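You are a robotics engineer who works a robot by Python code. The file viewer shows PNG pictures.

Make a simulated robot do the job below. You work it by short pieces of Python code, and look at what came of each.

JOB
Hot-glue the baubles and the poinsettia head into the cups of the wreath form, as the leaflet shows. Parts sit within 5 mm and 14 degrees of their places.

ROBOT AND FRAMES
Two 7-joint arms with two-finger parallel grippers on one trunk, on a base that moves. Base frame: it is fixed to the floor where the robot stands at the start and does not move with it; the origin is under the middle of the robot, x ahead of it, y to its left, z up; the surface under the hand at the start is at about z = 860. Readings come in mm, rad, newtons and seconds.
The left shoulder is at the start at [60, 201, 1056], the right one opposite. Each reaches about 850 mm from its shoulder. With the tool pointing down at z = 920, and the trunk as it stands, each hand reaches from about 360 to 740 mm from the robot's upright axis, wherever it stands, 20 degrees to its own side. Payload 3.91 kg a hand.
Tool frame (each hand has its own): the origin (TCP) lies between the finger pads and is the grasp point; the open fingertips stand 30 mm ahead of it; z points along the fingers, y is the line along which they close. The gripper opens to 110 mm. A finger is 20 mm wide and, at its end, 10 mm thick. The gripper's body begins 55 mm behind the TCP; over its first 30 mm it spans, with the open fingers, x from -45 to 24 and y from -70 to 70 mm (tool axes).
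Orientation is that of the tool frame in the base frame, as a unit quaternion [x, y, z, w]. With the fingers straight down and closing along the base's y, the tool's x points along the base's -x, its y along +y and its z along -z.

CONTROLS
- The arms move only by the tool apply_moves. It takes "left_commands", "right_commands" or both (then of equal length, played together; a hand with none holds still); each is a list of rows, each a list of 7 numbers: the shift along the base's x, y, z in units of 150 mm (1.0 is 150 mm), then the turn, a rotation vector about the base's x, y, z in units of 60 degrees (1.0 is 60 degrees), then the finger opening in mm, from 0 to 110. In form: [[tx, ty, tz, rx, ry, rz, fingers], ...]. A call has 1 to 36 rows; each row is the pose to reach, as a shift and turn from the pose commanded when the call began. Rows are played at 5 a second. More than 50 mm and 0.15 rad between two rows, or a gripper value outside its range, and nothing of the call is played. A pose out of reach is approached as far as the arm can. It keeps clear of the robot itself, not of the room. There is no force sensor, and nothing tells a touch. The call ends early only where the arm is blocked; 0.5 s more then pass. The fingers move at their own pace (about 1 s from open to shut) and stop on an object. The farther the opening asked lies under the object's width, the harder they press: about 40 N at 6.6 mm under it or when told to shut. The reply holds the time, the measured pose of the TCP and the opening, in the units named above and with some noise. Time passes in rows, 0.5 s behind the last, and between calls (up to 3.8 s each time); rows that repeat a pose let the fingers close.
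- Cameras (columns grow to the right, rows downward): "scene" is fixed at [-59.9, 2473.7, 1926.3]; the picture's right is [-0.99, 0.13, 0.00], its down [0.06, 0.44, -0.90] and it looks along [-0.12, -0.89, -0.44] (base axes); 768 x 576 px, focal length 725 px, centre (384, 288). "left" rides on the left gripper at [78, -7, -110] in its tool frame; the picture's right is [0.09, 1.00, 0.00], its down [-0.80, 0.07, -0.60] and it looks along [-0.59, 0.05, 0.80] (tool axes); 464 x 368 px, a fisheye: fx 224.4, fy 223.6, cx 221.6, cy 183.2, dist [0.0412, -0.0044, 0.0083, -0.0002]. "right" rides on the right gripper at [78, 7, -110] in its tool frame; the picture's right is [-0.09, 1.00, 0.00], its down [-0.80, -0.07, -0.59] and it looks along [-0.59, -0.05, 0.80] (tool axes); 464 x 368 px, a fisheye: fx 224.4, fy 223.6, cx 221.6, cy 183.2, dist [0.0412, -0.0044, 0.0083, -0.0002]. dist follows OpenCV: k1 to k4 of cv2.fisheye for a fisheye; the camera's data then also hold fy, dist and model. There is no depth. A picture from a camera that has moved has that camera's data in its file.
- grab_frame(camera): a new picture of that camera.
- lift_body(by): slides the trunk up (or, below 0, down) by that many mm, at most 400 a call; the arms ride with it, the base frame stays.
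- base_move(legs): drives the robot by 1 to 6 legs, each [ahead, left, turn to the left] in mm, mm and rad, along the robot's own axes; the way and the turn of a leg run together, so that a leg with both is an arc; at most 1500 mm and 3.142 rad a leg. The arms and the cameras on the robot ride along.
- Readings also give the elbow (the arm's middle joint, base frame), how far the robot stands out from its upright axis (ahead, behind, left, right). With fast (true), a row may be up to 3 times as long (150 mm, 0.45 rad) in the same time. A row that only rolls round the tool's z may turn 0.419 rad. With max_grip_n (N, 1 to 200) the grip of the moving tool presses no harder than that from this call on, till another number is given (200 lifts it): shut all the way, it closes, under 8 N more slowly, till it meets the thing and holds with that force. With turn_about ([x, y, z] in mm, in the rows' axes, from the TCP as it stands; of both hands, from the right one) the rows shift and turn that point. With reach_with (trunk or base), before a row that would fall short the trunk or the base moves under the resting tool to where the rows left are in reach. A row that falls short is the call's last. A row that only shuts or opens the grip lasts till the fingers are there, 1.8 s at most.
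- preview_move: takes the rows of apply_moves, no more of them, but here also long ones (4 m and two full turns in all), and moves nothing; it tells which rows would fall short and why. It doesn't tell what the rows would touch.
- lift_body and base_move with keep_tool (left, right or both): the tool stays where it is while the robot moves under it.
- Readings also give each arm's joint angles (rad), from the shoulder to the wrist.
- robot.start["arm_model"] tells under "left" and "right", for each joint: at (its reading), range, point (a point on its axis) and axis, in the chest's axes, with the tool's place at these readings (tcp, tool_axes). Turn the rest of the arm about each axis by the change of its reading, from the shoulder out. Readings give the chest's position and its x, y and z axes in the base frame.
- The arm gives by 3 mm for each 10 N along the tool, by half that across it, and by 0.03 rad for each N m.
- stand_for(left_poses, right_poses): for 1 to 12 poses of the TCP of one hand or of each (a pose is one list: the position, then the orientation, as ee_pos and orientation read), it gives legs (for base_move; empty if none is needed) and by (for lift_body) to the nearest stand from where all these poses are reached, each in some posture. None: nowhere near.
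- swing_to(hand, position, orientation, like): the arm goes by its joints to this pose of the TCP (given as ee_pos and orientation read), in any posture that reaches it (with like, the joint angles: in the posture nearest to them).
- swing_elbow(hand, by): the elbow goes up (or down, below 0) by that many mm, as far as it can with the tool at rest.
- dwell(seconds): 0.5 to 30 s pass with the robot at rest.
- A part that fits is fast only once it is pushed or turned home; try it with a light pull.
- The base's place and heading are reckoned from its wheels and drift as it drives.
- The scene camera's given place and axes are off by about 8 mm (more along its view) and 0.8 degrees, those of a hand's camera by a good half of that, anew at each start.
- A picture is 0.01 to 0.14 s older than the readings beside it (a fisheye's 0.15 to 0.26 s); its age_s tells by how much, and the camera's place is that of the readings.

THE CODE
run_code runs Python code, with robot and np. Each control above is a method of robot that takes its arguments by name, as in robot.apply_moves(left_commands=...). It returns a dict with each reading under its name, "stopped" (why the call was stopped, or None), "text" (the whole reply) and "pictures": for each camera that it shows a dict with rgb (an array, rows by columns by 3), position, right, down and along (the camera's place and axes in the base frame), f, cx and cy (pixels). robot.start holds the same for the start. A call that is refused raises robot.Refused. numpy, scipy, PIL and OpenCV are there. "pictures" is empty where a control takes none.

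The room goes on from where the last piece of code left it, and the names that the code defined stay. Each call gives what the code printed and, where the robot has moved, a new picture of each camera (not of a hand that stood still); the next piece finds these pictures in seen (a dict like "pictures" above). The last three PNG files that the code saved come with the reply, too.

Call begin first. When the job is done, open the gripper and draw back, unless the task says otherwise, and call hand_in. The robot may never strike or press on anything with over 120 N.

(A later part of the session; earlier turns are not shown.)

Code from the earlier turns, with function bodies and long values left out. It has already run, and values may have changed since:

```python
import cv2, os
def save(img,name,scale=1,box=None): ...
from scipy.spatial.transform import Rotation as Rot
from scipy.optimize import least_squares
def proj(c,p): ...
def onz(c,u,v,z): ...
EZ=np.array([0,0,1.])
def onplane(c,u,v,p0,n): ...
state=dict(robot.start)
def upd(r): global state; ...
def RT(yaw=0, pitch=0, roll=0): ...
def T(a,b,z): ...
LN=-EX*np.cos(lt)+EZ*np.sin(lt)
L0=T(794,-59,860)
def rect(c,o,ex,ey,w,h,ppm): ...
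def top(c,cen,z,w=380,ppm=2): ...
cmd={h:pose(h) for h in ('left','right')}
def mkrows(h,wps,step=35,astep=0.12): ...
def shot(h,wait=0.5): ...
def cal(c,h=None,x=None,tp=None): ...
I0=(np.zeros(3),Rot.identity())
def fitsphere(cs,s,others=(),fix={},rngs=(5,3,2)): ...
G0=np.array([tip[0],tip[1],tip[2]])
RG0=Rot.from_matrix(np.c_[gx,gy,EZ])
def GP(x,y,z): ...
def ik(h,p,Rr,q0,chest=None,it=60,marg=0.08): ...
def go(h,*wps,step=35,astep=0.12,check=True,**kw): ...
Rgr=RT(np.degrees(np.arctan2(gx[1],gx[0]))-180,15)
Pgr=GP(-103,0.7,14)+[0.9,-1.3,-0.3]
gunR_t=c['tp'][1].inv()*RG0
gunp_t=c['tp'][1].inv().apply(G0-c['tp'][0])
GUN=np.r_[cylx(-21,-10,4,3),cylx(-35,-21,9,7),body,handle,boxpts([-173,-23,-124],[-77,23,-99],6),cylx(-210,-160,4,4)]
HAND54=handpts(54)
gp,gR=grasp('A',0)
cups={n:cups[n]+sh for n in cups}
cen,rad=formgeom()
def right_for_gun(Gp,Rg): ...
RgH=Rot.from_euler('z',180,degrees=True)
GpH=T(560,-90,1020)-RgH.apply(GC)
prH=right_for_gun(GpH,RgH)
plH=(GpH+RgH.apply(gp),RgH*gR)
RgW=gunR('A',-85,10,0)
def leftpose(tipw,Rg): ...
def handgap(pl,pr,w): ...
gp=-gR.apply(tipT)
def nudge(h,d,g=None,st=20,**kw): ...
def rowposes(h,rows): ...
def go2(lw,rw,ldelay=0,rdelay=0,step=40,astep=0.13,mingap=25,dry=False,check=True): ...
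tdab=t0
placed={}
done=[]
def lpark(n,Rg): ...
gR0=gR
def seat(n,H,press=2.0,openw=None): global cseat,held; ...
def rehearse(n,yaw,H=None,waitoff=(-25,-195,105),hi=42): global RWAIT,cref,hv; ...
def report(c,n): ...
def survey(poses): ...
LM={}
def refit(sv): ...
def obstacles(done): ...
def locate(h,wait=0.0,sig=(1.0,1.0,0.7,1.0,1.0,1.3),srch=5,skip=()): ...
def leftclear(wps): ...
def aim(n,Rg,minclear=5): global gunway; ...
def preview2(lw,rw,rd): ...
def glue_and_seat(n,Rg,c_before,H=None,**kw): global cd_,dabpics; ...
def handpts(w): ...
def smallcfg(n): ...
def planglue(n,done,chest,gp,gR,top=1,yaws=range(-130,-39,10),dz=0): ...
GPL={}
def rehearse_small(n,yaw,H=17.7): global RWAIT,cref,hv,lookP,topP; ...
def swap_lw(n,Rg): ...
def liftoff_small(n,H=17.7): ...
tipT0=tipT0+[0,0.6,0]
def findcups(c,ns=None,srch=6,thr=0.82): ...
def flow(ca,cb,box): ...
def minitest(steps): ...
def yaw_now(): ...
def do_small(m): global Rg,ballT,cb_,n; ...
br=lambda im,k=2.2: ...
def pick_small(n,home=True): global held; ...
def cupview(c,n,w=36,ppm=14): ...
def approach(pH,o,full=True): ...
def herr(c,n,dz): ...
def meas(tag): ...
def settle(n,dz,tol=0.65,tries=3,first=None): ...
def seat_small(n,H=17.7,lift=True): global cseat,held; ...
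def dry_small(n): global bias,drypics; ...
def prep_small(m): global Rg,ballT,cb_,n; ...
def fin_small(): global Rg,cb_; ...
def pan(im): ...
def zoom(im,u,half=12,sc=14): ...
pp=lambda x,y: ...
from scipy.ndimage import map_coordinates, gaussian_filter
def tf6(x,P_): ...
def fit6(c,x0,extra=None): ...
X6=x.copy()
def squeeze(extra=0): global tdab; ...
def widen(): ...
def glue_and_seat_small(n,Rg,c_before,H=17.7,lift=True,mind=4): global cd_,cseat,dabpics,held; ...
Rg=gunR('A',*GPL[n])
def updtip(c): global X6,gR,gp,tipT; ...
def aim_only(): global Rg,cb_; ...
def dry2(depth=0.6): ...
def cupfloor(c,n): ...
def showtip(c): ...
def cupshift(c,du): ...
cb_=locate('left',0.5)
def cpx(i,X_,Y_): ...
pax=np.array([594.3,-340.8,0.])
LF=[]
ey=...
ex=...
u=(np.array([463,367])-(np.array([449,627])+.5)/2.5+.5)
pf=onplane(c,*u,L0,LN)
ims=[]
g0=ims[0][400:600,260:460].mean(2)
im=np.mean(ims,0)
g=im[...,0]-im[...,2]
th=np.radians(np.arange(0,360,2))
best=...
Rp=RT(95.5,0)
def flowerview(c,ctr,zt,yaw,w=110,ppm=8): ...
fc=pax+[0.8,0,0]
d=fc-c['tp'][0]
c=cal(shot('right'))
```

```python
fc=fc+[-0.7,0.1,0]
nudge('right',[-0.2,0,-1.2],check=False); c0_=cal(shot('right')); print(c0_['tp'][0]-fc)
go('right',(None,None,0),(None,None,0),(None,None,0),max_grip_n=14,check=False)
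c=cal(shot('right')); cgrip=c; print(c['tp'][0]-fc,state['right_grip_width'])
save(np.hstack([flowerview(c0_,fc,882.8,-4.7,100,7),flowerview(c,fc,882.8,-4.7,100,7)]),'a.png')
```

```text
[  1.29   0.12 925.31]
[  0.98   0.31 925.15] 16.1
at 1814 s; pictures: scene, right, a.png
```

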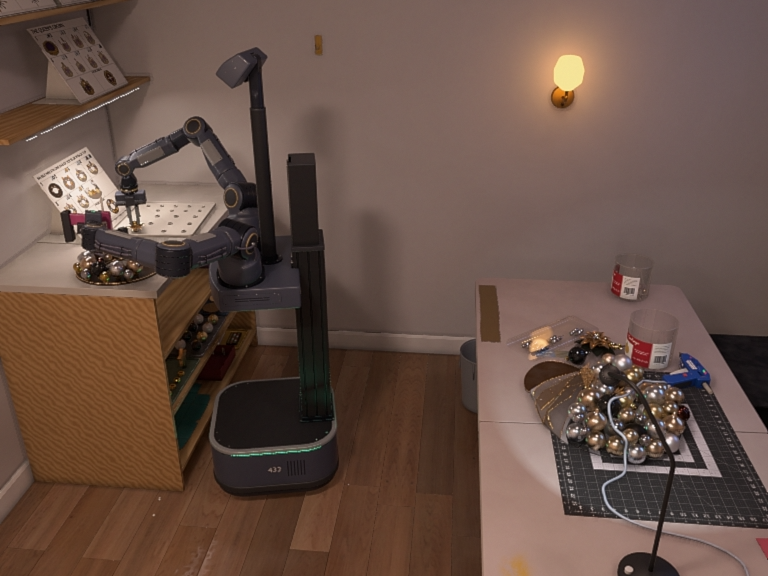

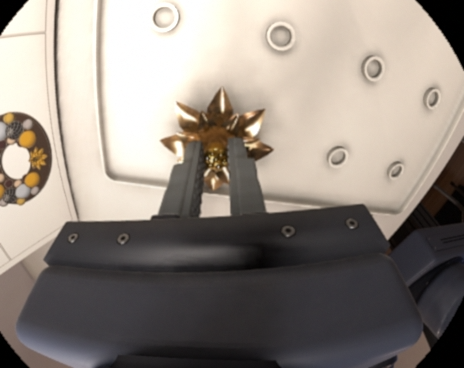

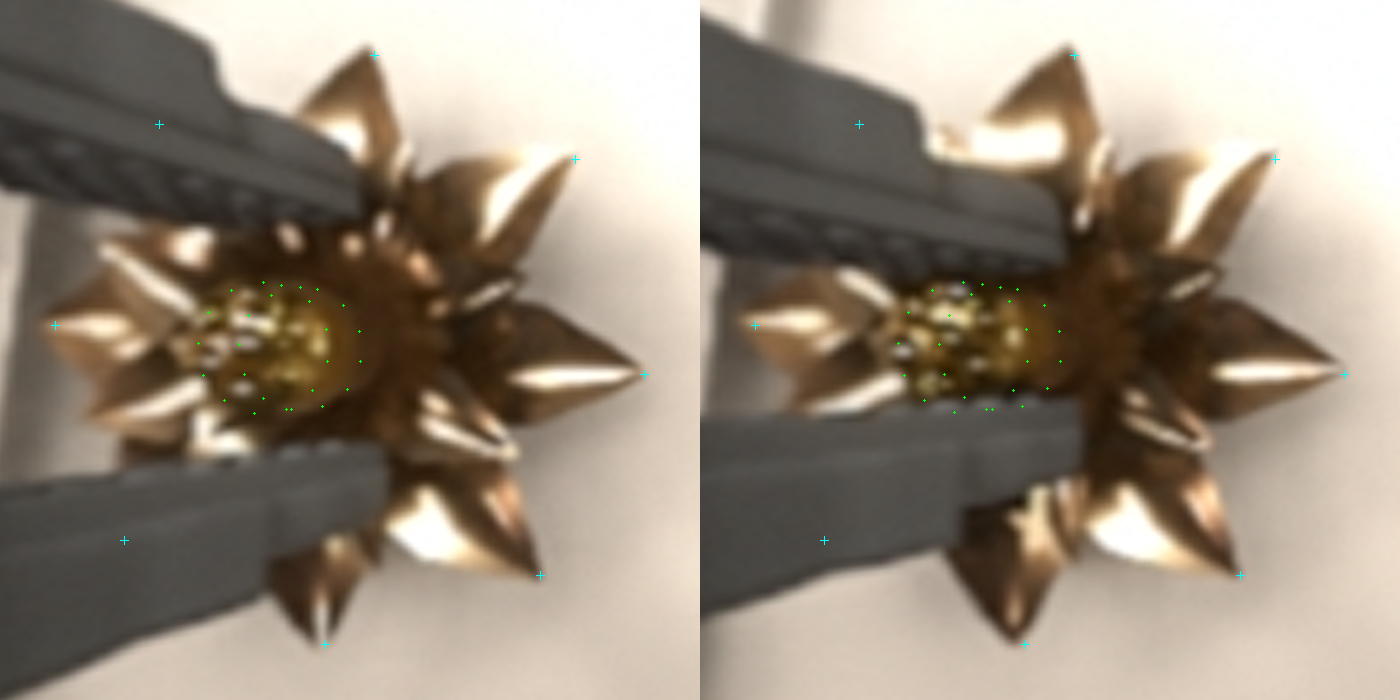

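```python
p=cmd['right'][0]; go('right',(p+[0,0,10],None,None,4),(p+[0,0,60],None,None,20))
c=cal(shot('right')); cfl=c; print(state['right_grip_width'])
# carry the grasp-time model along with the tool
fT=cgrip['tp'][1].inv().apply(np.r_[fc[:2],882.8]-cgrip['tp'][0]); print(fT)
fw=c['tp'][0]+c['tp'][1].apply(fT)
save(flowerview(c,fw,fw[2],-4.7,100,9),'a.png')
```

```text
16.1
[ 0.12  0.81 42.36]
at 1817 s; pictures: scene, right, a.png
```

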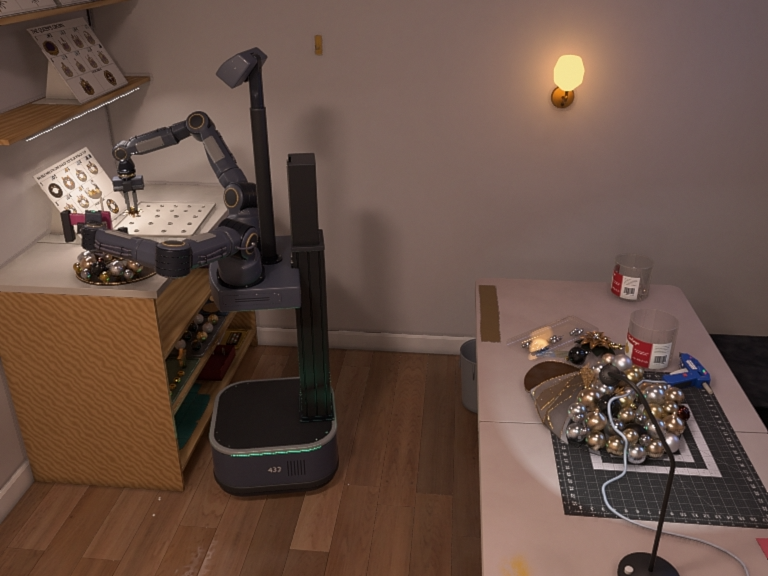

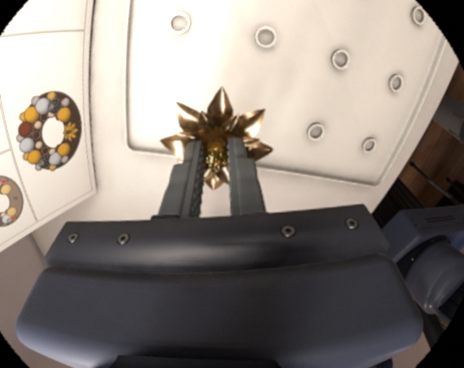

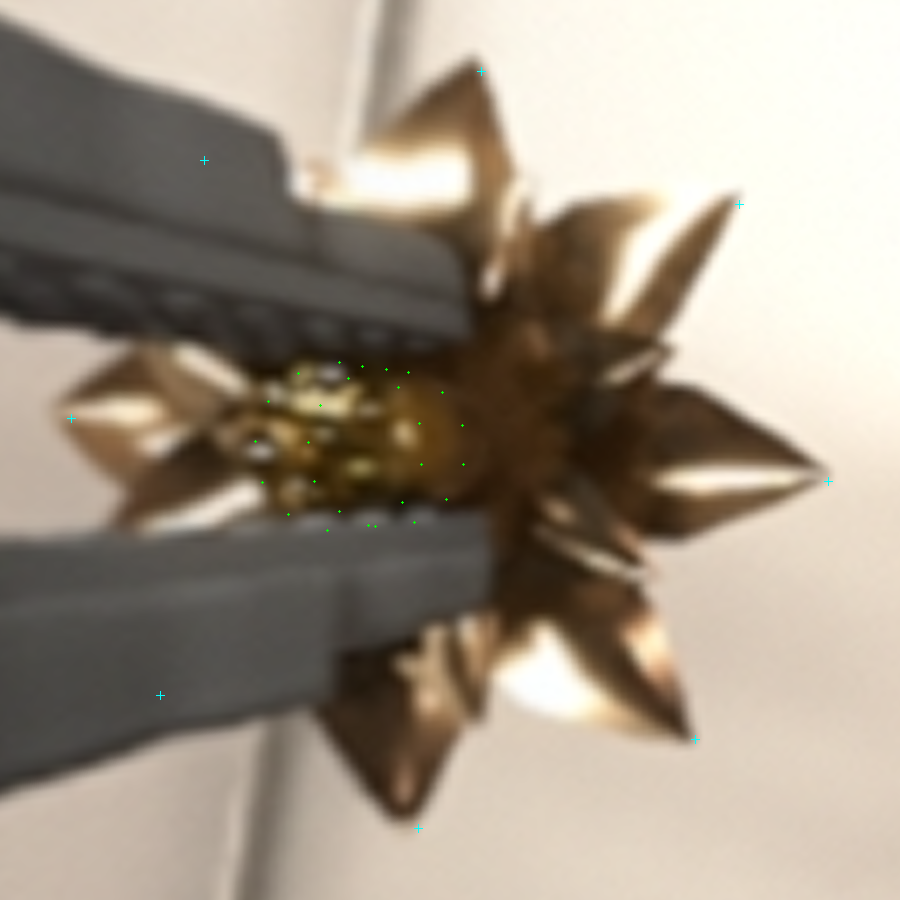

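```python
tips={0:(475,56),7:(738,192),6:(829,476),5:(693,741),4:(404,825),2:(47,412)}
c=cfl; uv={k:proj(c,fw+[(450-v[1])/9,(450-v[0])/9,0]) for k,v in tips.items()}
def fm(x,k):
    a=np.radians(-4.7+45*k+x[4]); return fw+x[:3]+Rot.from_rotvec([x[5]/100,x[6]/100,0]).apply([x[3]*np.cos(a),x[3]*np.sin(a),0])
s=least_squares(lambda x:np.r_[np.concatenate([(proj(c,fm(x,k))-u)/0.4 for k,u in uv.items()]),x[2]/0.8,(x[3]-42.6)/0.5,x[5]/1,x[6]/1],[0,0,0,42.5,0,0,0]); print(s.x,s.fun)
fT2=c['tp'][1].inv().apply(fw+s.x[:3]-c['tp'][0]); print(fT2); fyawT=-4.7+s.x[4]-95.5
n='P'; ballT=np.array([fT2[0],-0.25,fT2[2]-3.6]); held=38; pitchT=0; bias=np.zeros(3); H=17.7
Rq=RT(90.5,0); print('petal yaw there',90.5+fyawT)
p=cups[n]+[0,0,H]-Rq.apply(ballT); print(p)
RWAIT=(np.array([p[0]-10,p[1]-215,p[2]+85]),Rq)
updtip(shot('left',0))
go2([lpark(n,RgW)],[(cmd['right'][0]+[0,0,25],None),RWAIT])
go2(None,[(p+[0,30,85],Rq)])
c=locate('right',0.5); print(c['n'],list(c['f_']),c['x'],round(c['e'],2),herr(c,n,85)-[0,30,0]); chigh=c
save(cupview(c,n,50,12),'a.png')
```

```text
[ 0.84  0.92  0.35 43.08 -0.23  0.83  0.05] [-0.17  0.4   0.29 -0.11 -0.11  0.41 -0.72  0.76  1.75 -0.79 -1.06 -0.92  0.44  0.95  0.83  0.05]
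[-0.72 -0.11 42.  ]
petal yaw there -9.930124148481568
[477.55  29.77 929.31]
16 ['P'] [-0.23  0.74  0.18 -0.08  0.03 -3.52] 0.14 [ 0.49  3.83 -1.55]
at 1822 s; pictures: scene, right, left, a.png
```

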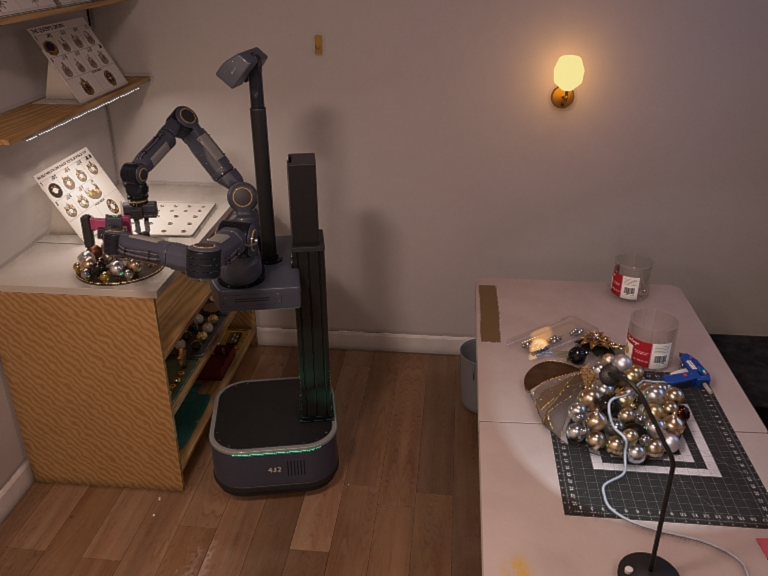

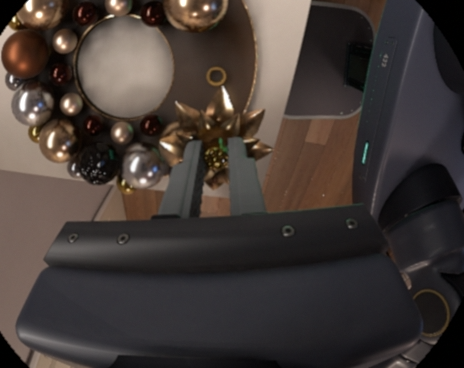

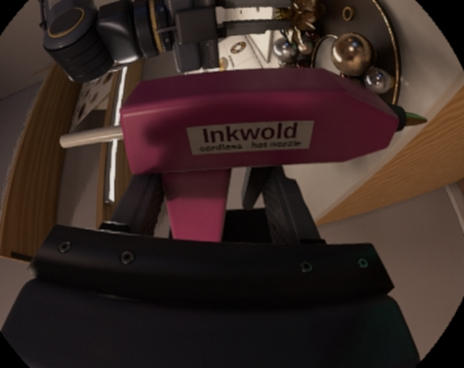

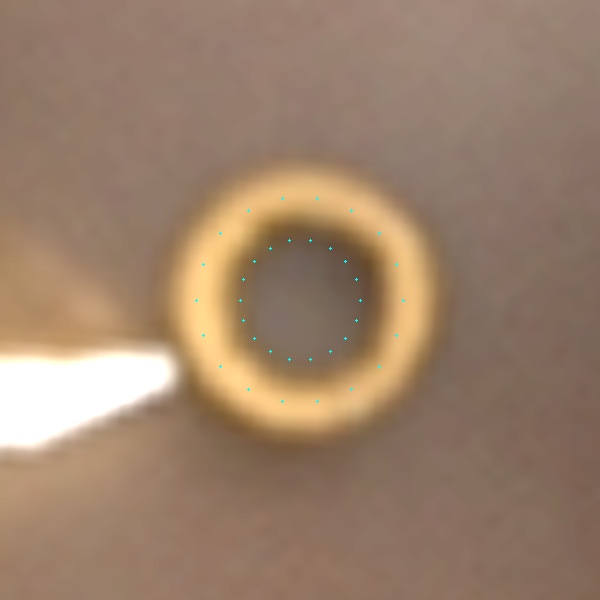

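```python
e=herr(c,n,85)-[0,30,0]
topP=(cmd['right'][0]-e*0.8-[0,30,0],Rq); lookP=(topP[0]-[0,0,47],Rq); seeP=(topP[0]+[0,30,0],Rq)
go('right',topP,(lookP[0],None,None,20),(None,None),(None,None),check=False)
c=locate('right',0.5); e=herr(c,n,38); print('look',c['n'],e,round(c['e'],2)); assert np.linalg.norm(e)<4
pH=cmd['right'][0]-[0,0,31]-e*0.7; lookP=(lookP[0]-e*0.5,Rq)
go('right',(pH+[0,0,5],None,None,14),(pH,None,None,5.2),(None,None),(None,None),check=False)
c,e=settle(n,7,tries=4,tol=0.5); p=cmd['right'][0]-[0,0,e[2]*0.7]; chov=c
def flchk(c):
    c=cal(c,tp=I0); r=cal(cfl,tp=I0); out=[]
    for k,u in uv.items():
        u=np.round(u).astype(int); v=proj(cfl,fw); w=np.round(u+(v-u)/np.linalg.norm(v-u)*7).astype(int)
        out.append(np.round(flow(r,c,(w[0]-7,w[1]-7,w[0]+7,w[1]+7)),1).tolist())
    return out
go('right',(p+[0,0,-4],None,None,2.8),(None,None),(None,None),check=False); c=locate('right',0.5); e=herr(c,n,3); print(' dry 3',e)
go('right',(p+[0,0,-6],None,None,2.8),(None,None),(None,None),check=False); c=locate('right',0.5); e=herr(c,n,1); print(' dry 1',e); cdry=c
def flv(c): 
    w=c['tp'][0]+c['tp'][1].apply(fT2); im=flowerview(c,w,w[2],-9.9,100,7); return np.clip((im/255.)**0.7*255,0,255).astype(np.uint8)
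save(np.hstack([flv(chov),flv(cdry)]),'a.png')
```

```text
look 15 [0.46 0.7  0.3 ] 0.21
  at 7 12 [-0.67  0.43  0.24] 66.4
  at 7 12 [ 0.3  -0.72 -0.23] 67.1
  at 7 12 [ 0.11 -0.63 -0.21] 67.8
 dry 3 [ 0.8  -0.    0.47]
 dry 1 [ 0.75 -0.09  0.49]
at 1828 s; pictures: scene, right, a.png
```

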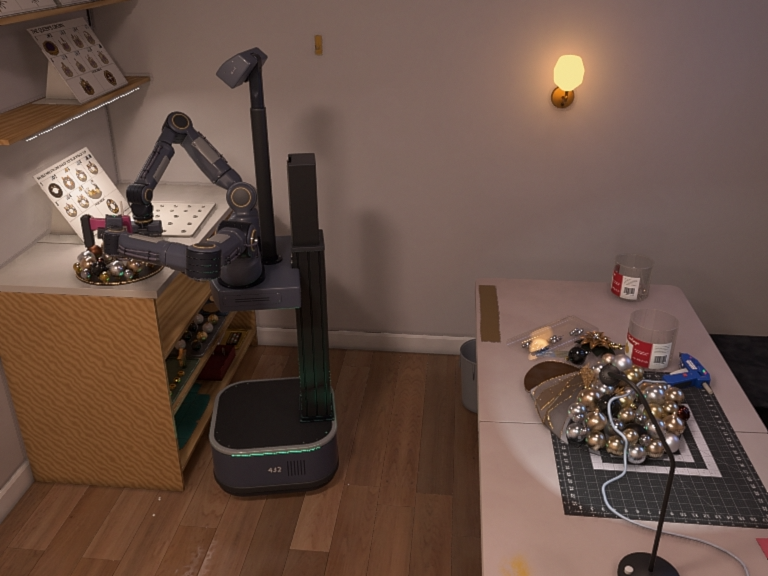

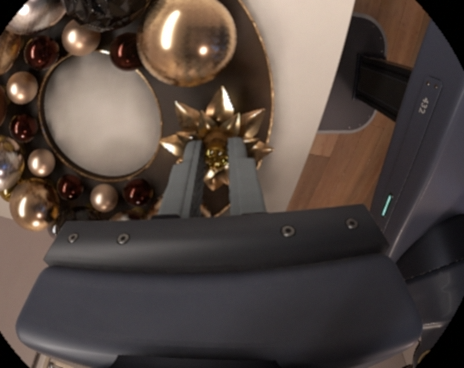

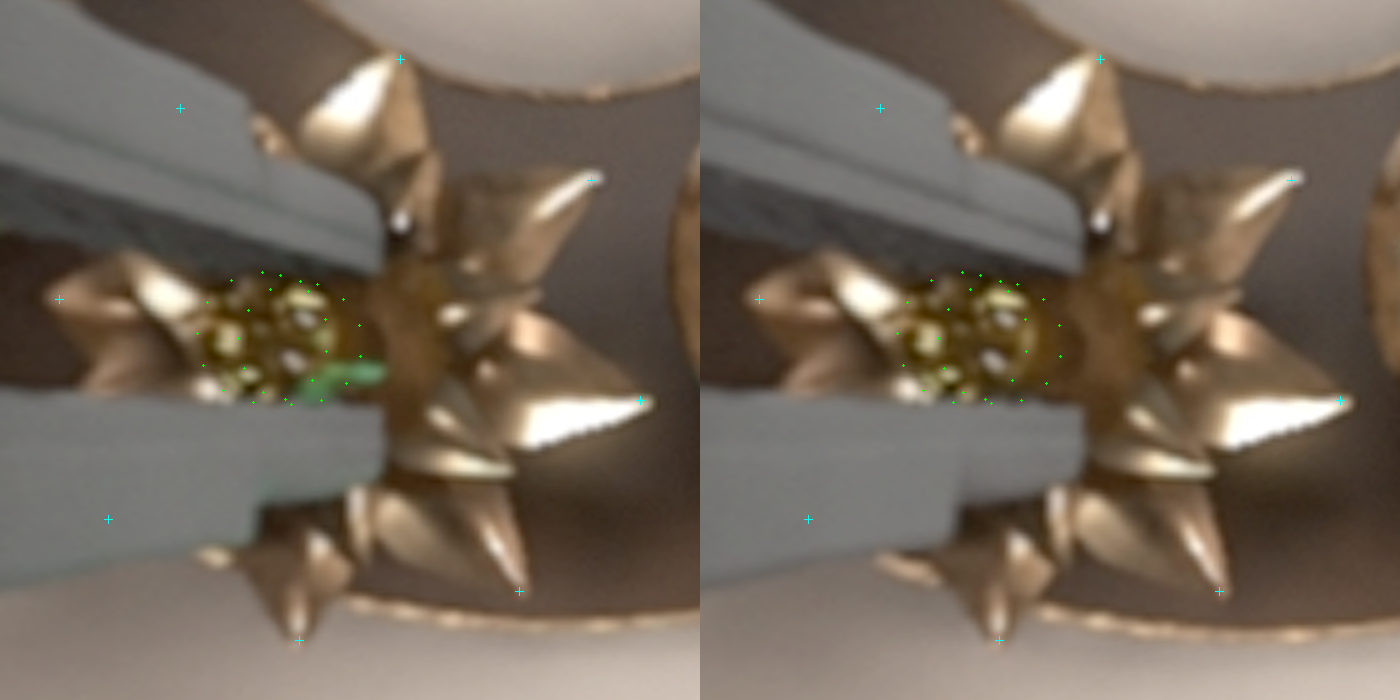

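```python
for dz in (-7.5,-8.7,-9.7):
    go('right',(p+[0,0,dz],None),(None,None),(None,None),check=False); c=locate('right',0.5); print(dz+7,herr(c,n,0),'raw',c['raw'][0][2]-cmd['right'][0][2],flchk(c))
go('right',(p+[0,0,2],None,None,4),check=False); c=locate('right',0.5); print(herr(c,n,9),flchk(c))
```

```text
Traceback (most recent call last):
  File "code162", line 2, in <module>
    go('right',(p+[0,0,dz],None),(None,None),(None,None),check=False); c=locate('right',0.5); print(dz+7,herr(c,n,0),'raw',c['raw'][0][2]-cmd['right'][0][2],flchk(c))
                                                                                                                                                             ~~~~~^^^
  File "code161", line 12, in flchk
    out.append(np.round(flow(r,c,(w[0]-7,w[1]-7,w[0]+7,w[1]+7)),1).tolist())
                        ~~~~^^^^^^^^^^^^^^^^^^^^^^^^^^^^^^^^^^^
  File "code91", line 3, in flow
    x0,y0,x1,y1=box; a=g(ca)[y0:y1,x0:x1].astype(np.float32); b=g(cb)[y0-4:y1+4,x0-4:x1+4].astype(np.float32)
                       ~^^^^
TypeError: 'numpy.ndarray' object is not callable
at 1830 s; pictures: scene
```

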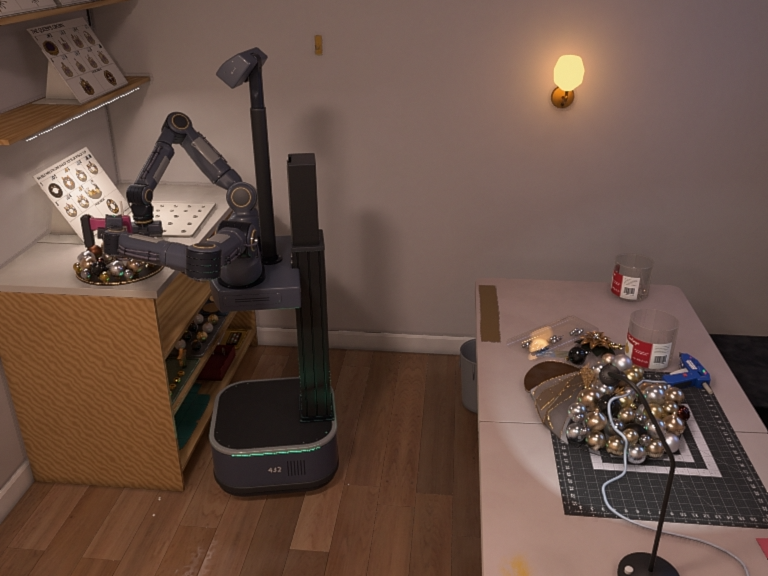

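```python
del g
g=lambda c:c['rgb'].astype(np.float32).mean(2)
print(-0.5,herr(c,n,0),'raw',c['raw'][0][2]-cmd['right'][0][2])
def flchk(c,r=None):
    r=r or cdry; out=[]
    for k,u in uv.items():
        v=proj(cfl,fw); w=np.round(u+(v-u)/np.linalg.norm(v-u)*9).astype(int)
        out.append(np.round(flow(r,c,(w[0]-5,w[1]-5,w[0]+5,w[1]+5)),1).tolist())
    return out
print(flchk(c))
for dz in (-8.7,-9.7):
    go('right',(p+[0,0,dz],None),(None,None),(None,None),check=False); c=locate('right',0.5); print(dz+7,herr(c,n,0),'raw',c['raw'][0][2]-cmd['right'][0][2],flchk(c))
go('right',(p+[0,0,2],None,None,4),check=False); c=locate('right',0.5); print(herr(c,n,9),flchk(c))
```

```text
-0.5 [ 0.25  0.35 -0.01] raw -0.8336042428295514
[[0.1, 0.0], [-0.0, -0.0], [0.2, 0.5], [-0.0, 0.0], [0.0, 0.0], [0.0, -0.0]]
-1.6999999999999993 [ 0.17  0.38 -1.1 ] raw -0.47268842122673504 [[0.2, 0.1], [-0.0, 0.0], [0.0, 0.3], [-0.0, 0.0], [-0.0, 0.0], [0.3, -0.1]]
-2.6999999999999993 [ 0.2   0.41 -1.15] raw 0.5161456211948234 [[0.2, 0.1], [-0.1, -0.0], [0.2, 0.5], [-0.0, 0.0], [-0.1, 0.0], [0.4, -0.1]]
[-0.62  0.15  0.44] [[-0.2, 0.1], [-0.1, -0.1], [0.0, 0.0], [0.0, -0.0], [-0.5, 0.0], [0.3, -0.0]]
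at 1834 s; pictures: scene, right
```

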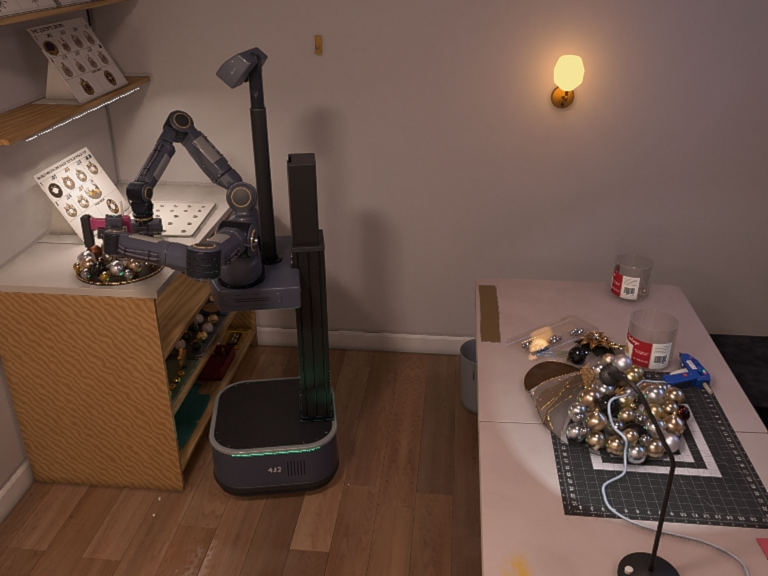

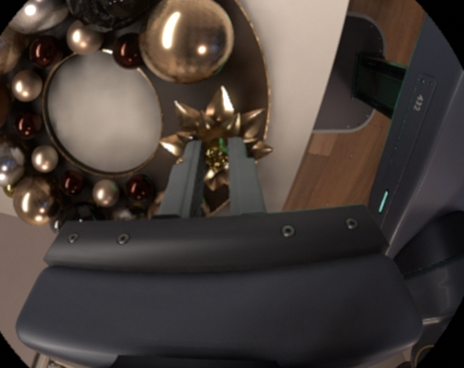

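```python
ballT[2]-=1.0
go('right',(cmd['right'][0]+[0,0,20],None,None,10),topP,RWAIT,check=False)
updtip(shot('left',0))
(sc_,yaw_,pitch_,roll_,cg,ch,tilt,low),q=planglue('P',done,np.array(state['chest position']),gp,gR,dz=0)[0]; print(yaw_,pitch_,roll_,cg,ch,tilt,low,q)
GPL['P']=(yaw_,pitch_,roll_)
aim_only()
```

```text
-50 0 0 27.970647240480616 23.209711639520442 8.537736462515939e-07 912.0445797760805 [ 0.76  1.63  1.1   2.42 -0.32 -1.04 -0.26]
 gun path clear 22.3
 tip 25 8 [-0.2  -0.21  1.68] 0.31 [0.77 0.69 0.5 ] [-4.11 -0.86  4.32  1.39 19.29  0.79]
 tip 6 9 [0.43 0.67 0.76] 0.31 [1.04 0.28 1.2 ] 
 tip 0 8 [-0.08 -0.18  0.79] 0.33 [0.43 0.9  1.13]
at 1842 s; pictures: scene, right, left, a.png
```

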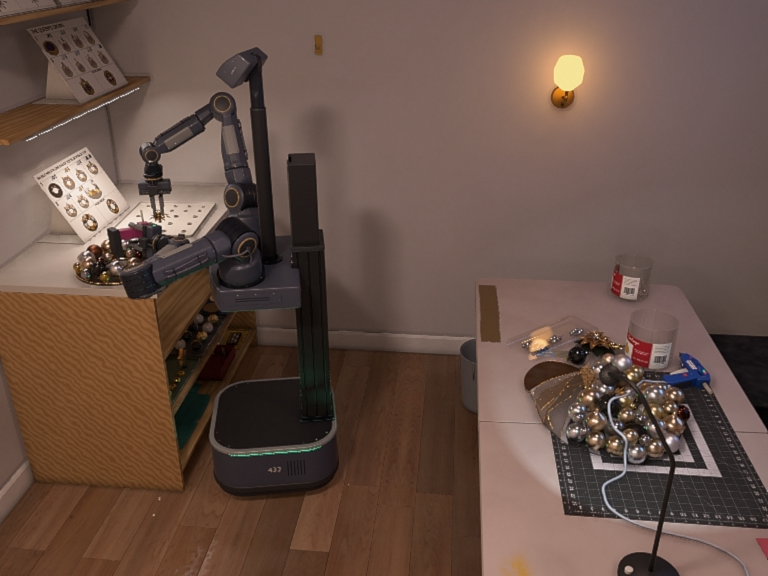

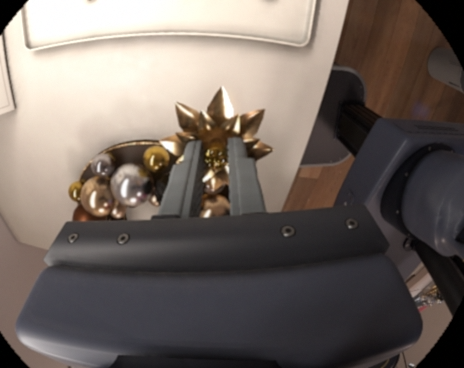

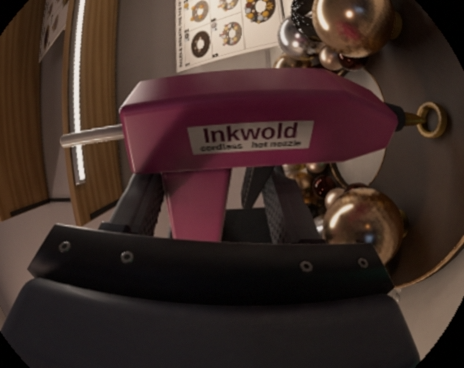

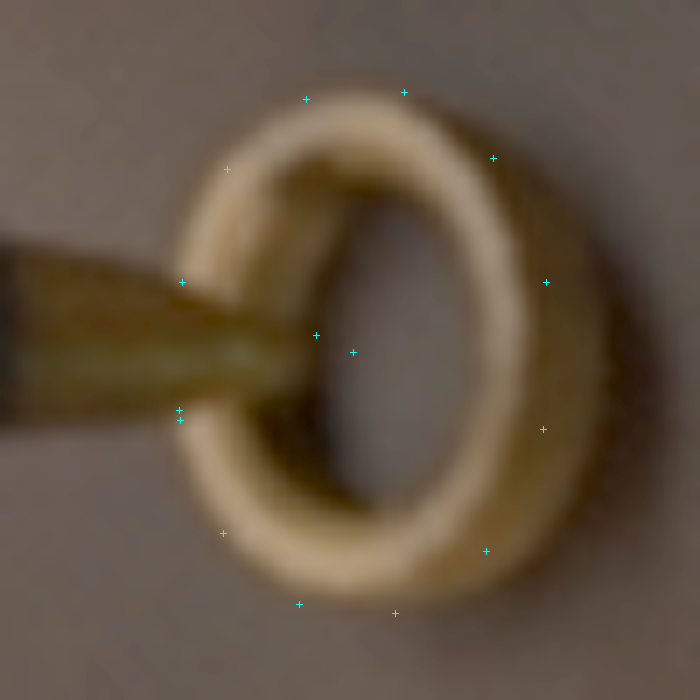

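```python
lw=swap_lw(n,Rg); rw=[topP,(lookP[0],None,None,24),(None,None),(None,None)]
for rd in range(0,9):
    k,gaps=go2(lw,rw,rdelay=rd,step=48,dry=True)
    if gaps.min()>70: break
print(rd,gaps); assert gaps.min()>60
t=preview2(lw,rw,rd); assert 'every row is in reach' in t,t
w1,w2,ims=squeeze(0); dabpics=[cb_]+ims
go2(lw,rw,rdelay=rd,step=48,check=False)
c=locate('right',0); e=herr(c,n,38); print(' squeeze',w1,w2,'look',c['n'],e,round(state['time_s']-tdab,1)); assert np.linalg.norm(e)<6
pH=cmd['right'][0]-[0,0,30.5]-e*0.7
go('right',(pH+[0,0,5],None,None,14),(pH,None,None,5.2),(None,None),(None,None),check=False)
for attempt in range(2):
    c,e=settle(n,7.5,tries=3 if attempt==0 else 2)
    p=cmd['right'][0]-[0,0,e[2]*0.7]-e*[0.3,0.3,0]
    go('right',(p+[0,0,-7.5-1.5],None,None,3.2),(None,None),(None,None),check=False); ts=state['time_s']-tdab
    c=locate('right',0); e=herr(c,n,0); print(' seated at',round(ts,1),c['n'],e,flchk(c)); cseat=c
    if e[2]<1.8: break
    go('right',(p,None),(None,None),(None,None),check=False)
else: raise RuntimeError('not down')
nudge('right',[0,0,-0.7],check=False); c=locate('right',0.5); print(' pressed',herr(c,n,0),flchk(c))
upd(robot.dwell(seconds=3))
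nudge('right',[0,0,1.0],check=False)
go('right',(None,None,28),(None,None,28),check=False); print(' released',round(state['time_s']-tdab,1),state['right_grip_width']); held=None
p=cmd['right'][0]; go('right',(p+[0,0,15],None,None,5),(p+[0,15,50],None,50,20))
done.append('P'); c=locate('right',0.5); cPf=c
w=cups['P']+[0,0,13.1]
a=np.vstack([cv2.resize(x['rgb'][95:145,404:454],None,fx=7,fy=7,interpolation=cv2.INTER_CUBIC) for x in (dabpics[0],dabpics[-1])])
save(np.hstack([np.clip((a/255.)**0.7*255,0,255).astype(np.uint8),flowerview(c,w,w[2],-9.9,100,7)]),'a.png'); print(fit6(shot('left',0),X6),state['left_grip_width'])
```

```text
3 [140. 138. 136. 132. 128. 124.  99.  75.  94. 113. 134. 134.]
 squeeze 53.4 57.3 look 15 [-1.53 -0.43 -1.55] 5.8
  at 7.5 12 [0.58 0.48 0.77] 7.2
  at 7.5 12 [ 0.28 -0.68  1.42] 7.9
 seated at 9.4 12 [0.23 0.52 0.59] [[0.2, 0.3], [-0.0, 0.2], [0.0, 0.5], [0.0, 0.0], [-0.2, -0.0], [0.4, 0.0]]
 pressed [0.02 0.63 0.14] [[0.2, 0.2], [-0.1, 0.2], [-0.2, 0.0], [-0.0, 0.0], [-0.2, -0.0], [0.4, 0.0]]
 released 14.2 28.2
(array([-4.08, -0.86,  4.72,  1.39, 19.29,  0.6 ]), np.float64(0.2331339044373972)) 57.3
at 1859 s; pictures: scene, right, left, a.png
```

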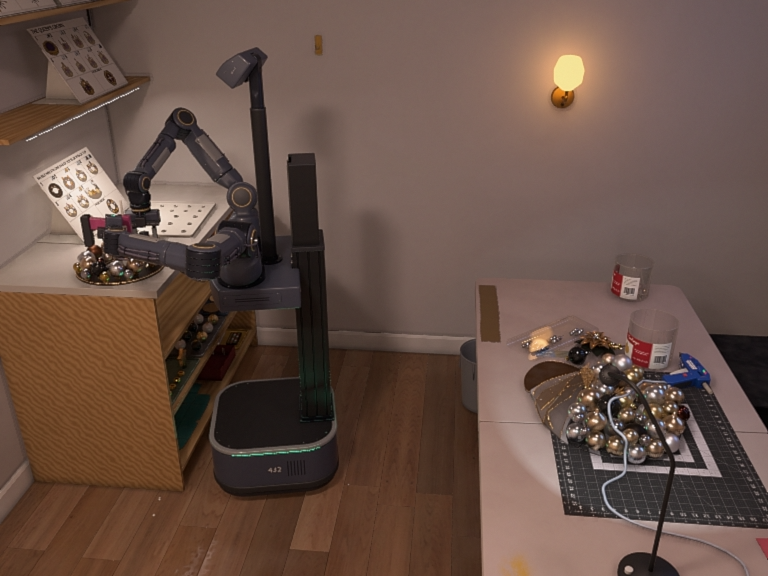

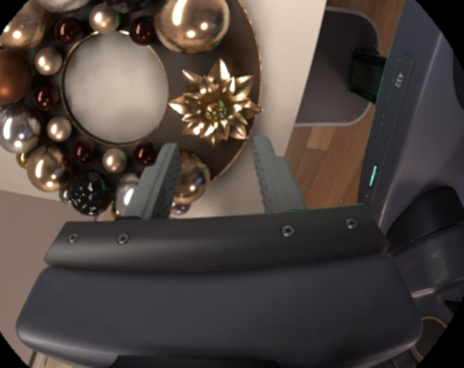

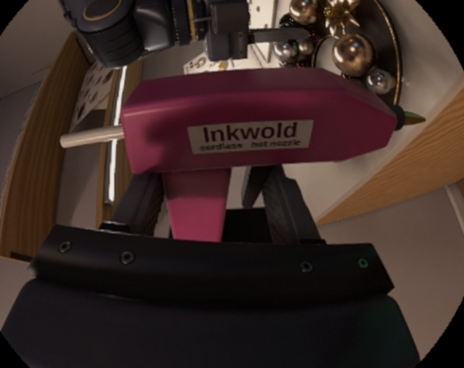

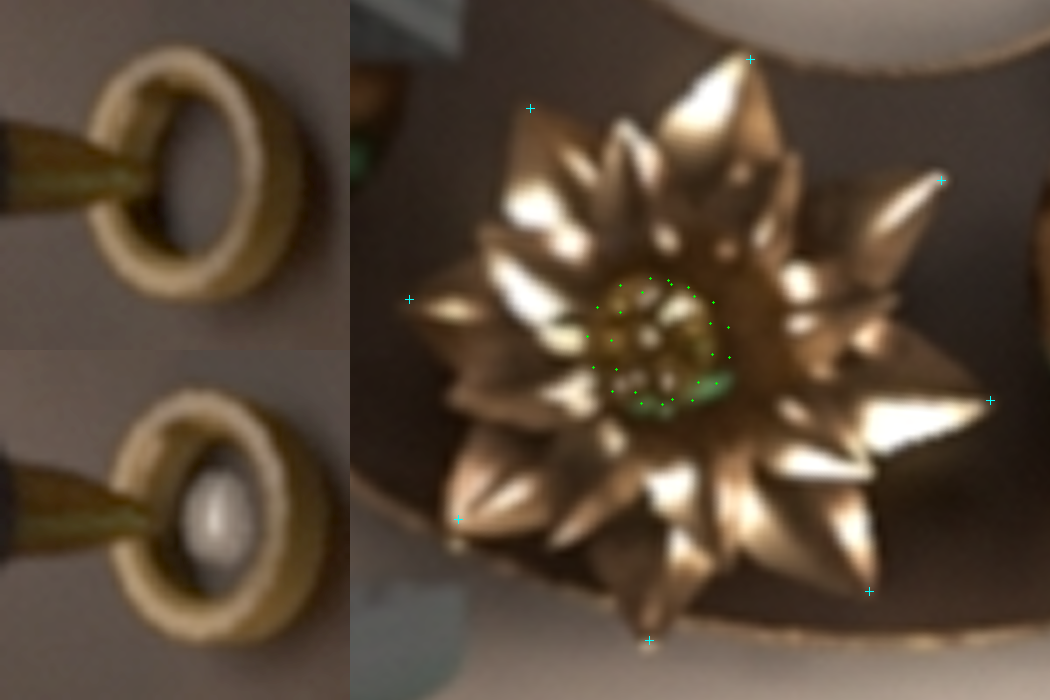

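```python
print(G0,RG0.as_euler('xyz',degrees=True),Pgr,GpH,RgH.as_matrix(),plH,prH)
print(gunp_t,gunR_t.as_matrix())
```

```text
[ 307.24 -675.2   984.  ] [  0.     0.   140.17] [ 386.79 -743.01  997.7 ] [ 404.14 -211.83 1062.  ] [[-1. -0.  0.]
 [ 0. -1.  0.]
 [ 0.  0.  1.]] (array([ 526.14, -211.83, 1020.  ]), Rotation.from_matrix(array([[-0.17, -0.98, -0.  ],
                            [ 0.  ,  0.  , -1.  ],
                            [ 0.98, -0.17,  0.  ]]))) (array([ 506.62, -212.27, 1076.49]), Rotation.from_matrix(array([[-0.97,  0.  ,  0.26],
                            [ 0.  ,  1.  ,  0.  ],
                            [-0.26,  0.  , -0.97]])))
[102.72   0.   -12.61] [[ 0.97 -0.   -0.26]
 [-0.   -1.    0.  ]
 [-0.26 -0.   -0.97]]
at 1859 s; pictures: none, as the robot has not moved
```

```python
go('right',(cmd['right'][0]+[0,-40,40],None))
go2([leftpose([560,330,985],RgW)],None)
sv=survey([(90,12,260),(50,15,250),(10,10,250),(-25,5,250),(-60,0,255)])
allS={**{f'b{i}':LM[f'b{i}'] for i in range(9)},**{m:(LM[m] if m[0]=='L' else placed[m]).copy() for m in placed}}
fin={}
for m in placed:
    s,e,k=fitsphere(sv,allS[m],[allS[o] for o in allS if o!=m and allS[o][2]>allS[m][2]-3],rngs=(2.5,1.6,1.2)); fin[m]=s
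    print(m,s[:3]-cups[m],round(s[3],2),round(e,2),k,'| moved',np.round(s[:3]-allS[m][:3],1))
save(np.hstack([np.clip((top(c,cen,900,360,2)/255.)**0.75*255,0,255).astype(np.uint8) for c in (sv[0],sv[2])]),'a.png')
```

```text
18 [-0.57 -0.04  0.22  0.06  0.46 -2.53] 0.25
18 [-0.06  1.48 -0.16  0.25  0.2  -2.66] 0.21
19 [-0.22  0.73  0.51  0.28  0.09 -2.15] 0.21
18 [-0.37  0.21  0.24 -0.07  0.36 -2.16] 0.23
18 [-0.46  0.65 -0.21  0.    0.33 -2.6 ] 0.21
L0 [-1.01  1.04 28.82] 27.43 0.2 239 | moved [-0.1  0.2 -0.6]
L3 [-0.48 -0.78 30.09] 27.45 0.18 240 | moved [-0.4 -0.4  0.4]
L6 [ 0.38 -0.36 30.49] 26.99 0.22 241 | moved [ 0.5 -0.   1.2]
L9 [ 0.5   0.15 32.38] 26.43 0.22 270 | moved [ 0.7 -0.   1.8]
L1 [-0.51  0.27 29.57] 27.57 0.19 225 | moved [-0.1 -0.2 -0.1]
L4 [-0.1   0.7  31.97] 26.27 0.15 237 | moved [-0.1  0.5  1.1]
L7 [-0.68 -0.21 31.01] 27.36 0.19 252 | moved [ 0.2 -0.3 -0.1]
L5 [ 0.07  0.16 29.39] 27.79 0.17 270 | moved [ 0.5 -0.1 -0.4]
L2 [ 0.12  0.45 29.29] 27.0 0.19 252 | moved [-0.3  0.2  0. ]
L8 [ 0.83  1.36 30.4 ] 26.8 0.23 209 | moved [ 0.1 -0.1  0.8]
S0 [ 0.2  -1.81 20.35] 14.3 0.19 92 | moved [ 0.5 -0.1  2.6]
S2 [ 0.57  1.2  17.52] 15.14 0.07 152 | moved [ 0.7  0.9 -0.2]
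S4 [-1.07  0.06 17.43] 15.48 0.02 99 | moved [ 0.4 -0.2 -0.3]
S6 [ 0.98 -0.09 17.59] 15.42 0.01 101 | moved [ 0.2 -0.1 -0.1]
S8 [ 0.41  0.42 19.86] 14.99 0.06 133 | moved [1.1 0.8 2.2]
S1 [-0.1   0.26 17.29] 15.35 0.2 124 | moved [ 0.3  0.3 -0.4]
S3 [-0.31  1.01 16.9 ] 15.48 0.01 107 | moved [ 1.1  0.5 -0.8]
S5 [-0.56  0.43 18.03] 15.32 0.01 120 | moved [-0.2 -0.3  0.3]
S7 [-0.17 -0.41 18.68] 15.24 0.03 117 | moved [0.4 1.1 1. ]
at 1872 s; pictures: scene, right, left, a.png
```

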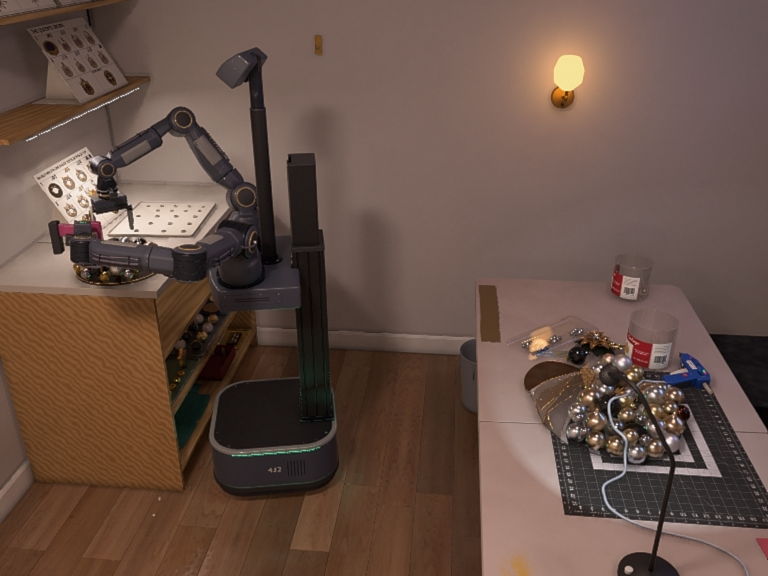

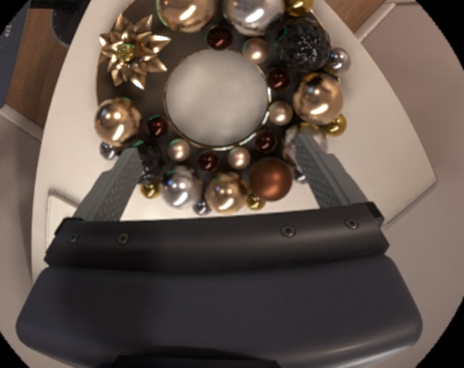

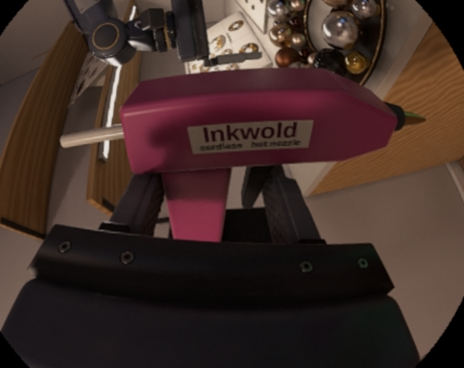

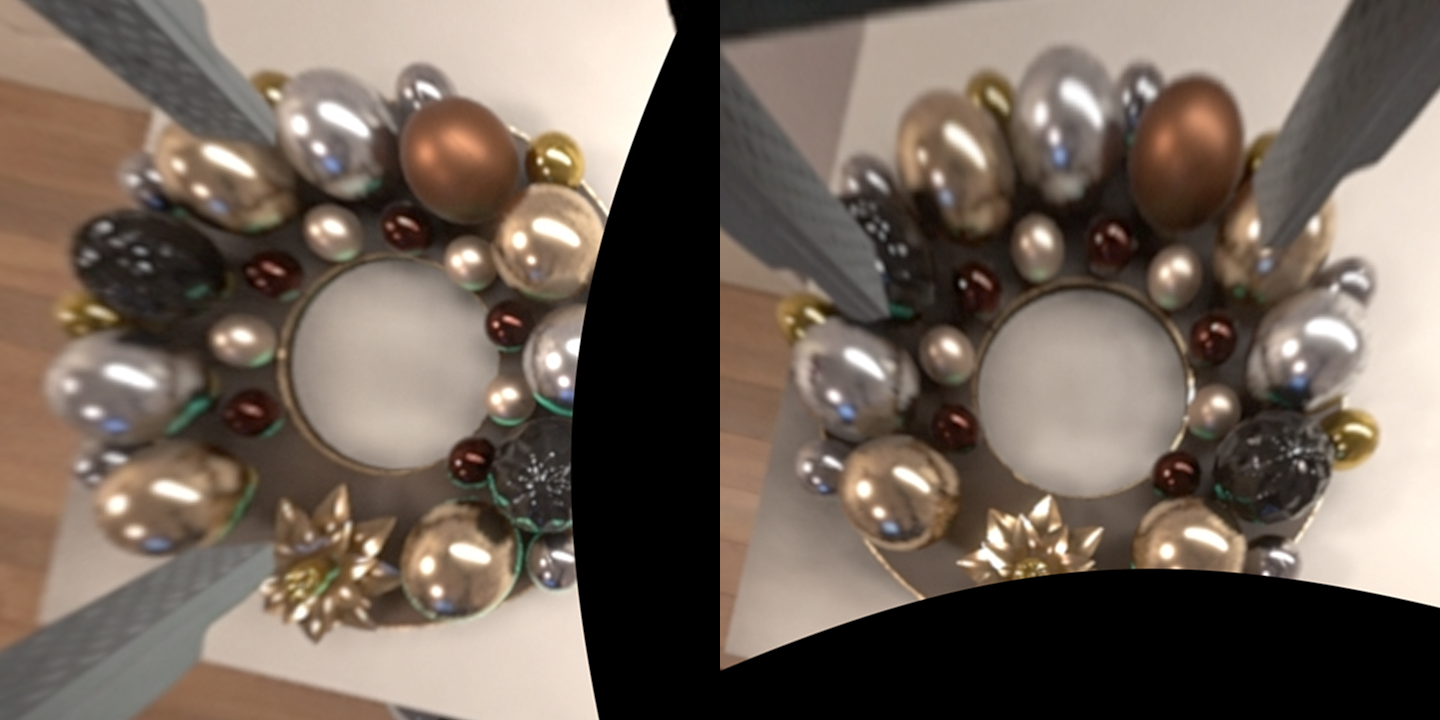

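```python
updtip(shot('left',0))
def gun_from_left(c):
    x,e=fit6(c,X6); t=tf6(x,tipT0); R_=gR0*Rot.from_rotvec(x[3:]/100).inv(); p,Rr=c['tp']
    return p+Rr.apply(t),Rr*R_.inv()
GpH2=GpH+[10,0,18]
pl=leftpose(GpH2,RgH); pr=right_for_gun(GpH2,RgH); print(pl[0],pr[0],state['chest position'])
for h,ps in (('left',pl),('right',pr),('right',(Pgr,Rgr)),('right',(Pgr+[0,0,80],Rgr))):
    print(h,ik(h,ps[0],ps[1],state[h+'_joint angles'],None,300,0.1))
print(robot.stand_for(right_poses=[list(map(float,np.r_[Pgr+[0,0,dz],Rgr.as_quat()])) for dz in (0,80)])['text'])
print(handgap(pl,pr,64))
sc=shot('scene',0); u=proj(sc,np.array([G0,GP(-130,0,-124)])); print(u)
st0=robot.start['pictures']['scene']['rgb']
save(np.hstack([cv2.resize(im_[120:300,20:300],None,fx=2.5,fy=2.5,interpolation=cv2.INTER_CUBIC) for im_ in (st0,sc['rgb'])]),'a.png')
```

```text
[ 537.22 -203.83 1039.57] [ 516.62 -212.27 1094.49] [87.7, 84.5, 1062.2]
left (array([-0.07,  1.31,  0.93,  1.47,  0.54,  0.18,  1.13]), np.float64(6.277542928837441e-05))
right (array([ 0.22,  0.05,  0.19,  1.81, -0.4 ,  1.03,  0.09]), np.float64(0.0006297653349933384))
right (array([ 1.17,  0.86, -0.16,  0.36,  0.15,  1.37, -0.57]), np.float64(0.0005417470108686906))
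right (array([ 1.11,  0.76, -0.35,  0.35,  0.3 ,  1.47, -0.58]), np.float64(0.05758464086528776))
legs: [[-75.0, -225.0, 0.0]]
by: 0.0
8.197651543789947
[[206.77 172.04]
 [188.86 193.95]]
at 1872 s; pictures: scene, a.png
```

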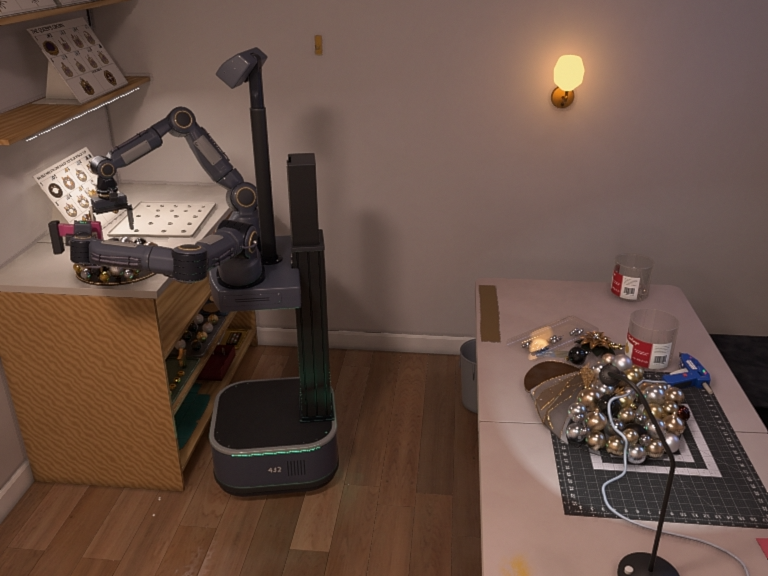

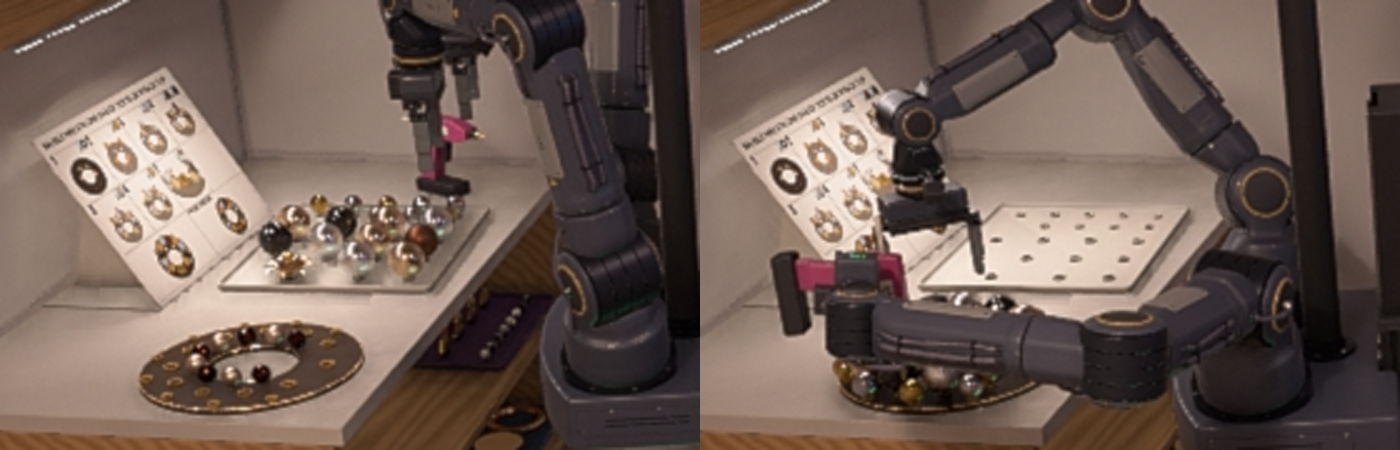

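```python
from scipy.spatial import cKDTree
HT=cKDTree(handpts(57)); HT90=cKDTree(handpts(90))
def hh(pl,pr,w,T_=HT): return T_.query(pl[1].inv().apply(pr[1].apply(handpts(w))+pr[0]-pl[0]))[0].min()
print('orig',hh(plH,prH,64),'now',hh(pl,pr,64),hh(pl,pr,32),hh(pl,pr,32,HT90),pl[1].as_matrix())
print([round(hh(pl,(pr[0]-pr[1].apply([0,0,d_]),pr[1]),64)) for d_ in (0,20,40,60,90,120)])
Rmid=RgW*Rot.from_rotvec((RgW.inv()*RgH).as_rotvec()*0.5); print(np.degrees((RgW.inv()*RgH).as_rotvec()))
pmid=(np.array([580,230,1085]),Rmid*gR); p2=(np.array([555,60,1080]),RgH*gR)
lw=[(cmd['left'][0]+[0,0,20],None),pmid,p2,(pl[0]+[0,0,15],pl[1])]
rows,_,_=mkrows('left',lw,25,0.07); print(len(rows)); print(robot.preview_move(left_commands=rows[:36])['text'])
print(cmd['left'][0], leftclear(lw))
cloud=np.r_[HAND54[::2],gR.inv().apply(GUN-gp)]
print([int((Rr.apply(cloud)+p_)[:,2].min()) for p_,Rr in rowposes('left',rows)])
print([np.round((Rr*gR.inv()).apply([0,1,0])[2],2) for p_,Rr in rowposes('left',rows)])
```

```text
orig 13.184486402819491 now 2.844882700036528 2.844882700036528 2.844882700036528 [[-0.17 -0.99  0.02]
 [-0.19  0.01 -0.98]
 [ 0.97 -0.17 -0.19]]
[3, 17, 23, 23, 30, 44]
[ 11.75 -89.25   3.93]
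36
left hand would fall short: row 30, 31, 32, 33, 34, 35, 36 (row 30: the arm would meet the other arm; short by 20.0 mm and 0.0 rad; the last pose is in reach with the trunk moved by -300.0 mm; with reach_with the robot looks for a place from which the rows are in reach)
[ 601.55  319.67 1107.53] 99
[1014, 1013, 1013, 1013, 1014, 1014, 1016, 1017, 1013, 1007, 1001, 995, 990, 988, 987, 986, 985, 985, 986, 986, 988, 989, 991, 993, 996, 994, 991, 989, 987, 984, 982, 980, 977, 975, 973, 970]
[np.float64(-0.17), np.float64(-0.17), np.float64(-0.17), np.float64(-0.16), np.float64(-0.16), np.float64(-0.15), np.float64(-0.15), np.float64(-0.14), np.float64(-0.14), np.float64(-0.13), np.float64(-0.12), np.float64(-0.11), np.float64(-0.1), np.float64(-0.1), np.float64(-0.09), np.float64(-0.08), np.float64(-0.07), np.float64(-0.06), np.float64(-0.05), np.float64(-0.04), np.float64(-0.04), np.float64(-0.03), np.float64(-0.02), np.float64(-0.01), np.float64(0.0), np.float64(0.0), np.float64(0.0), np.float64(0.0), np.float64(0.0), np.float64(0.0), np.float64(0.0), np.float64(0.0), np.float64(0.0), np.float64(0.0), np.float64(0.0), np.float64(0.0)]
at 1872 s; pictures: scene
```

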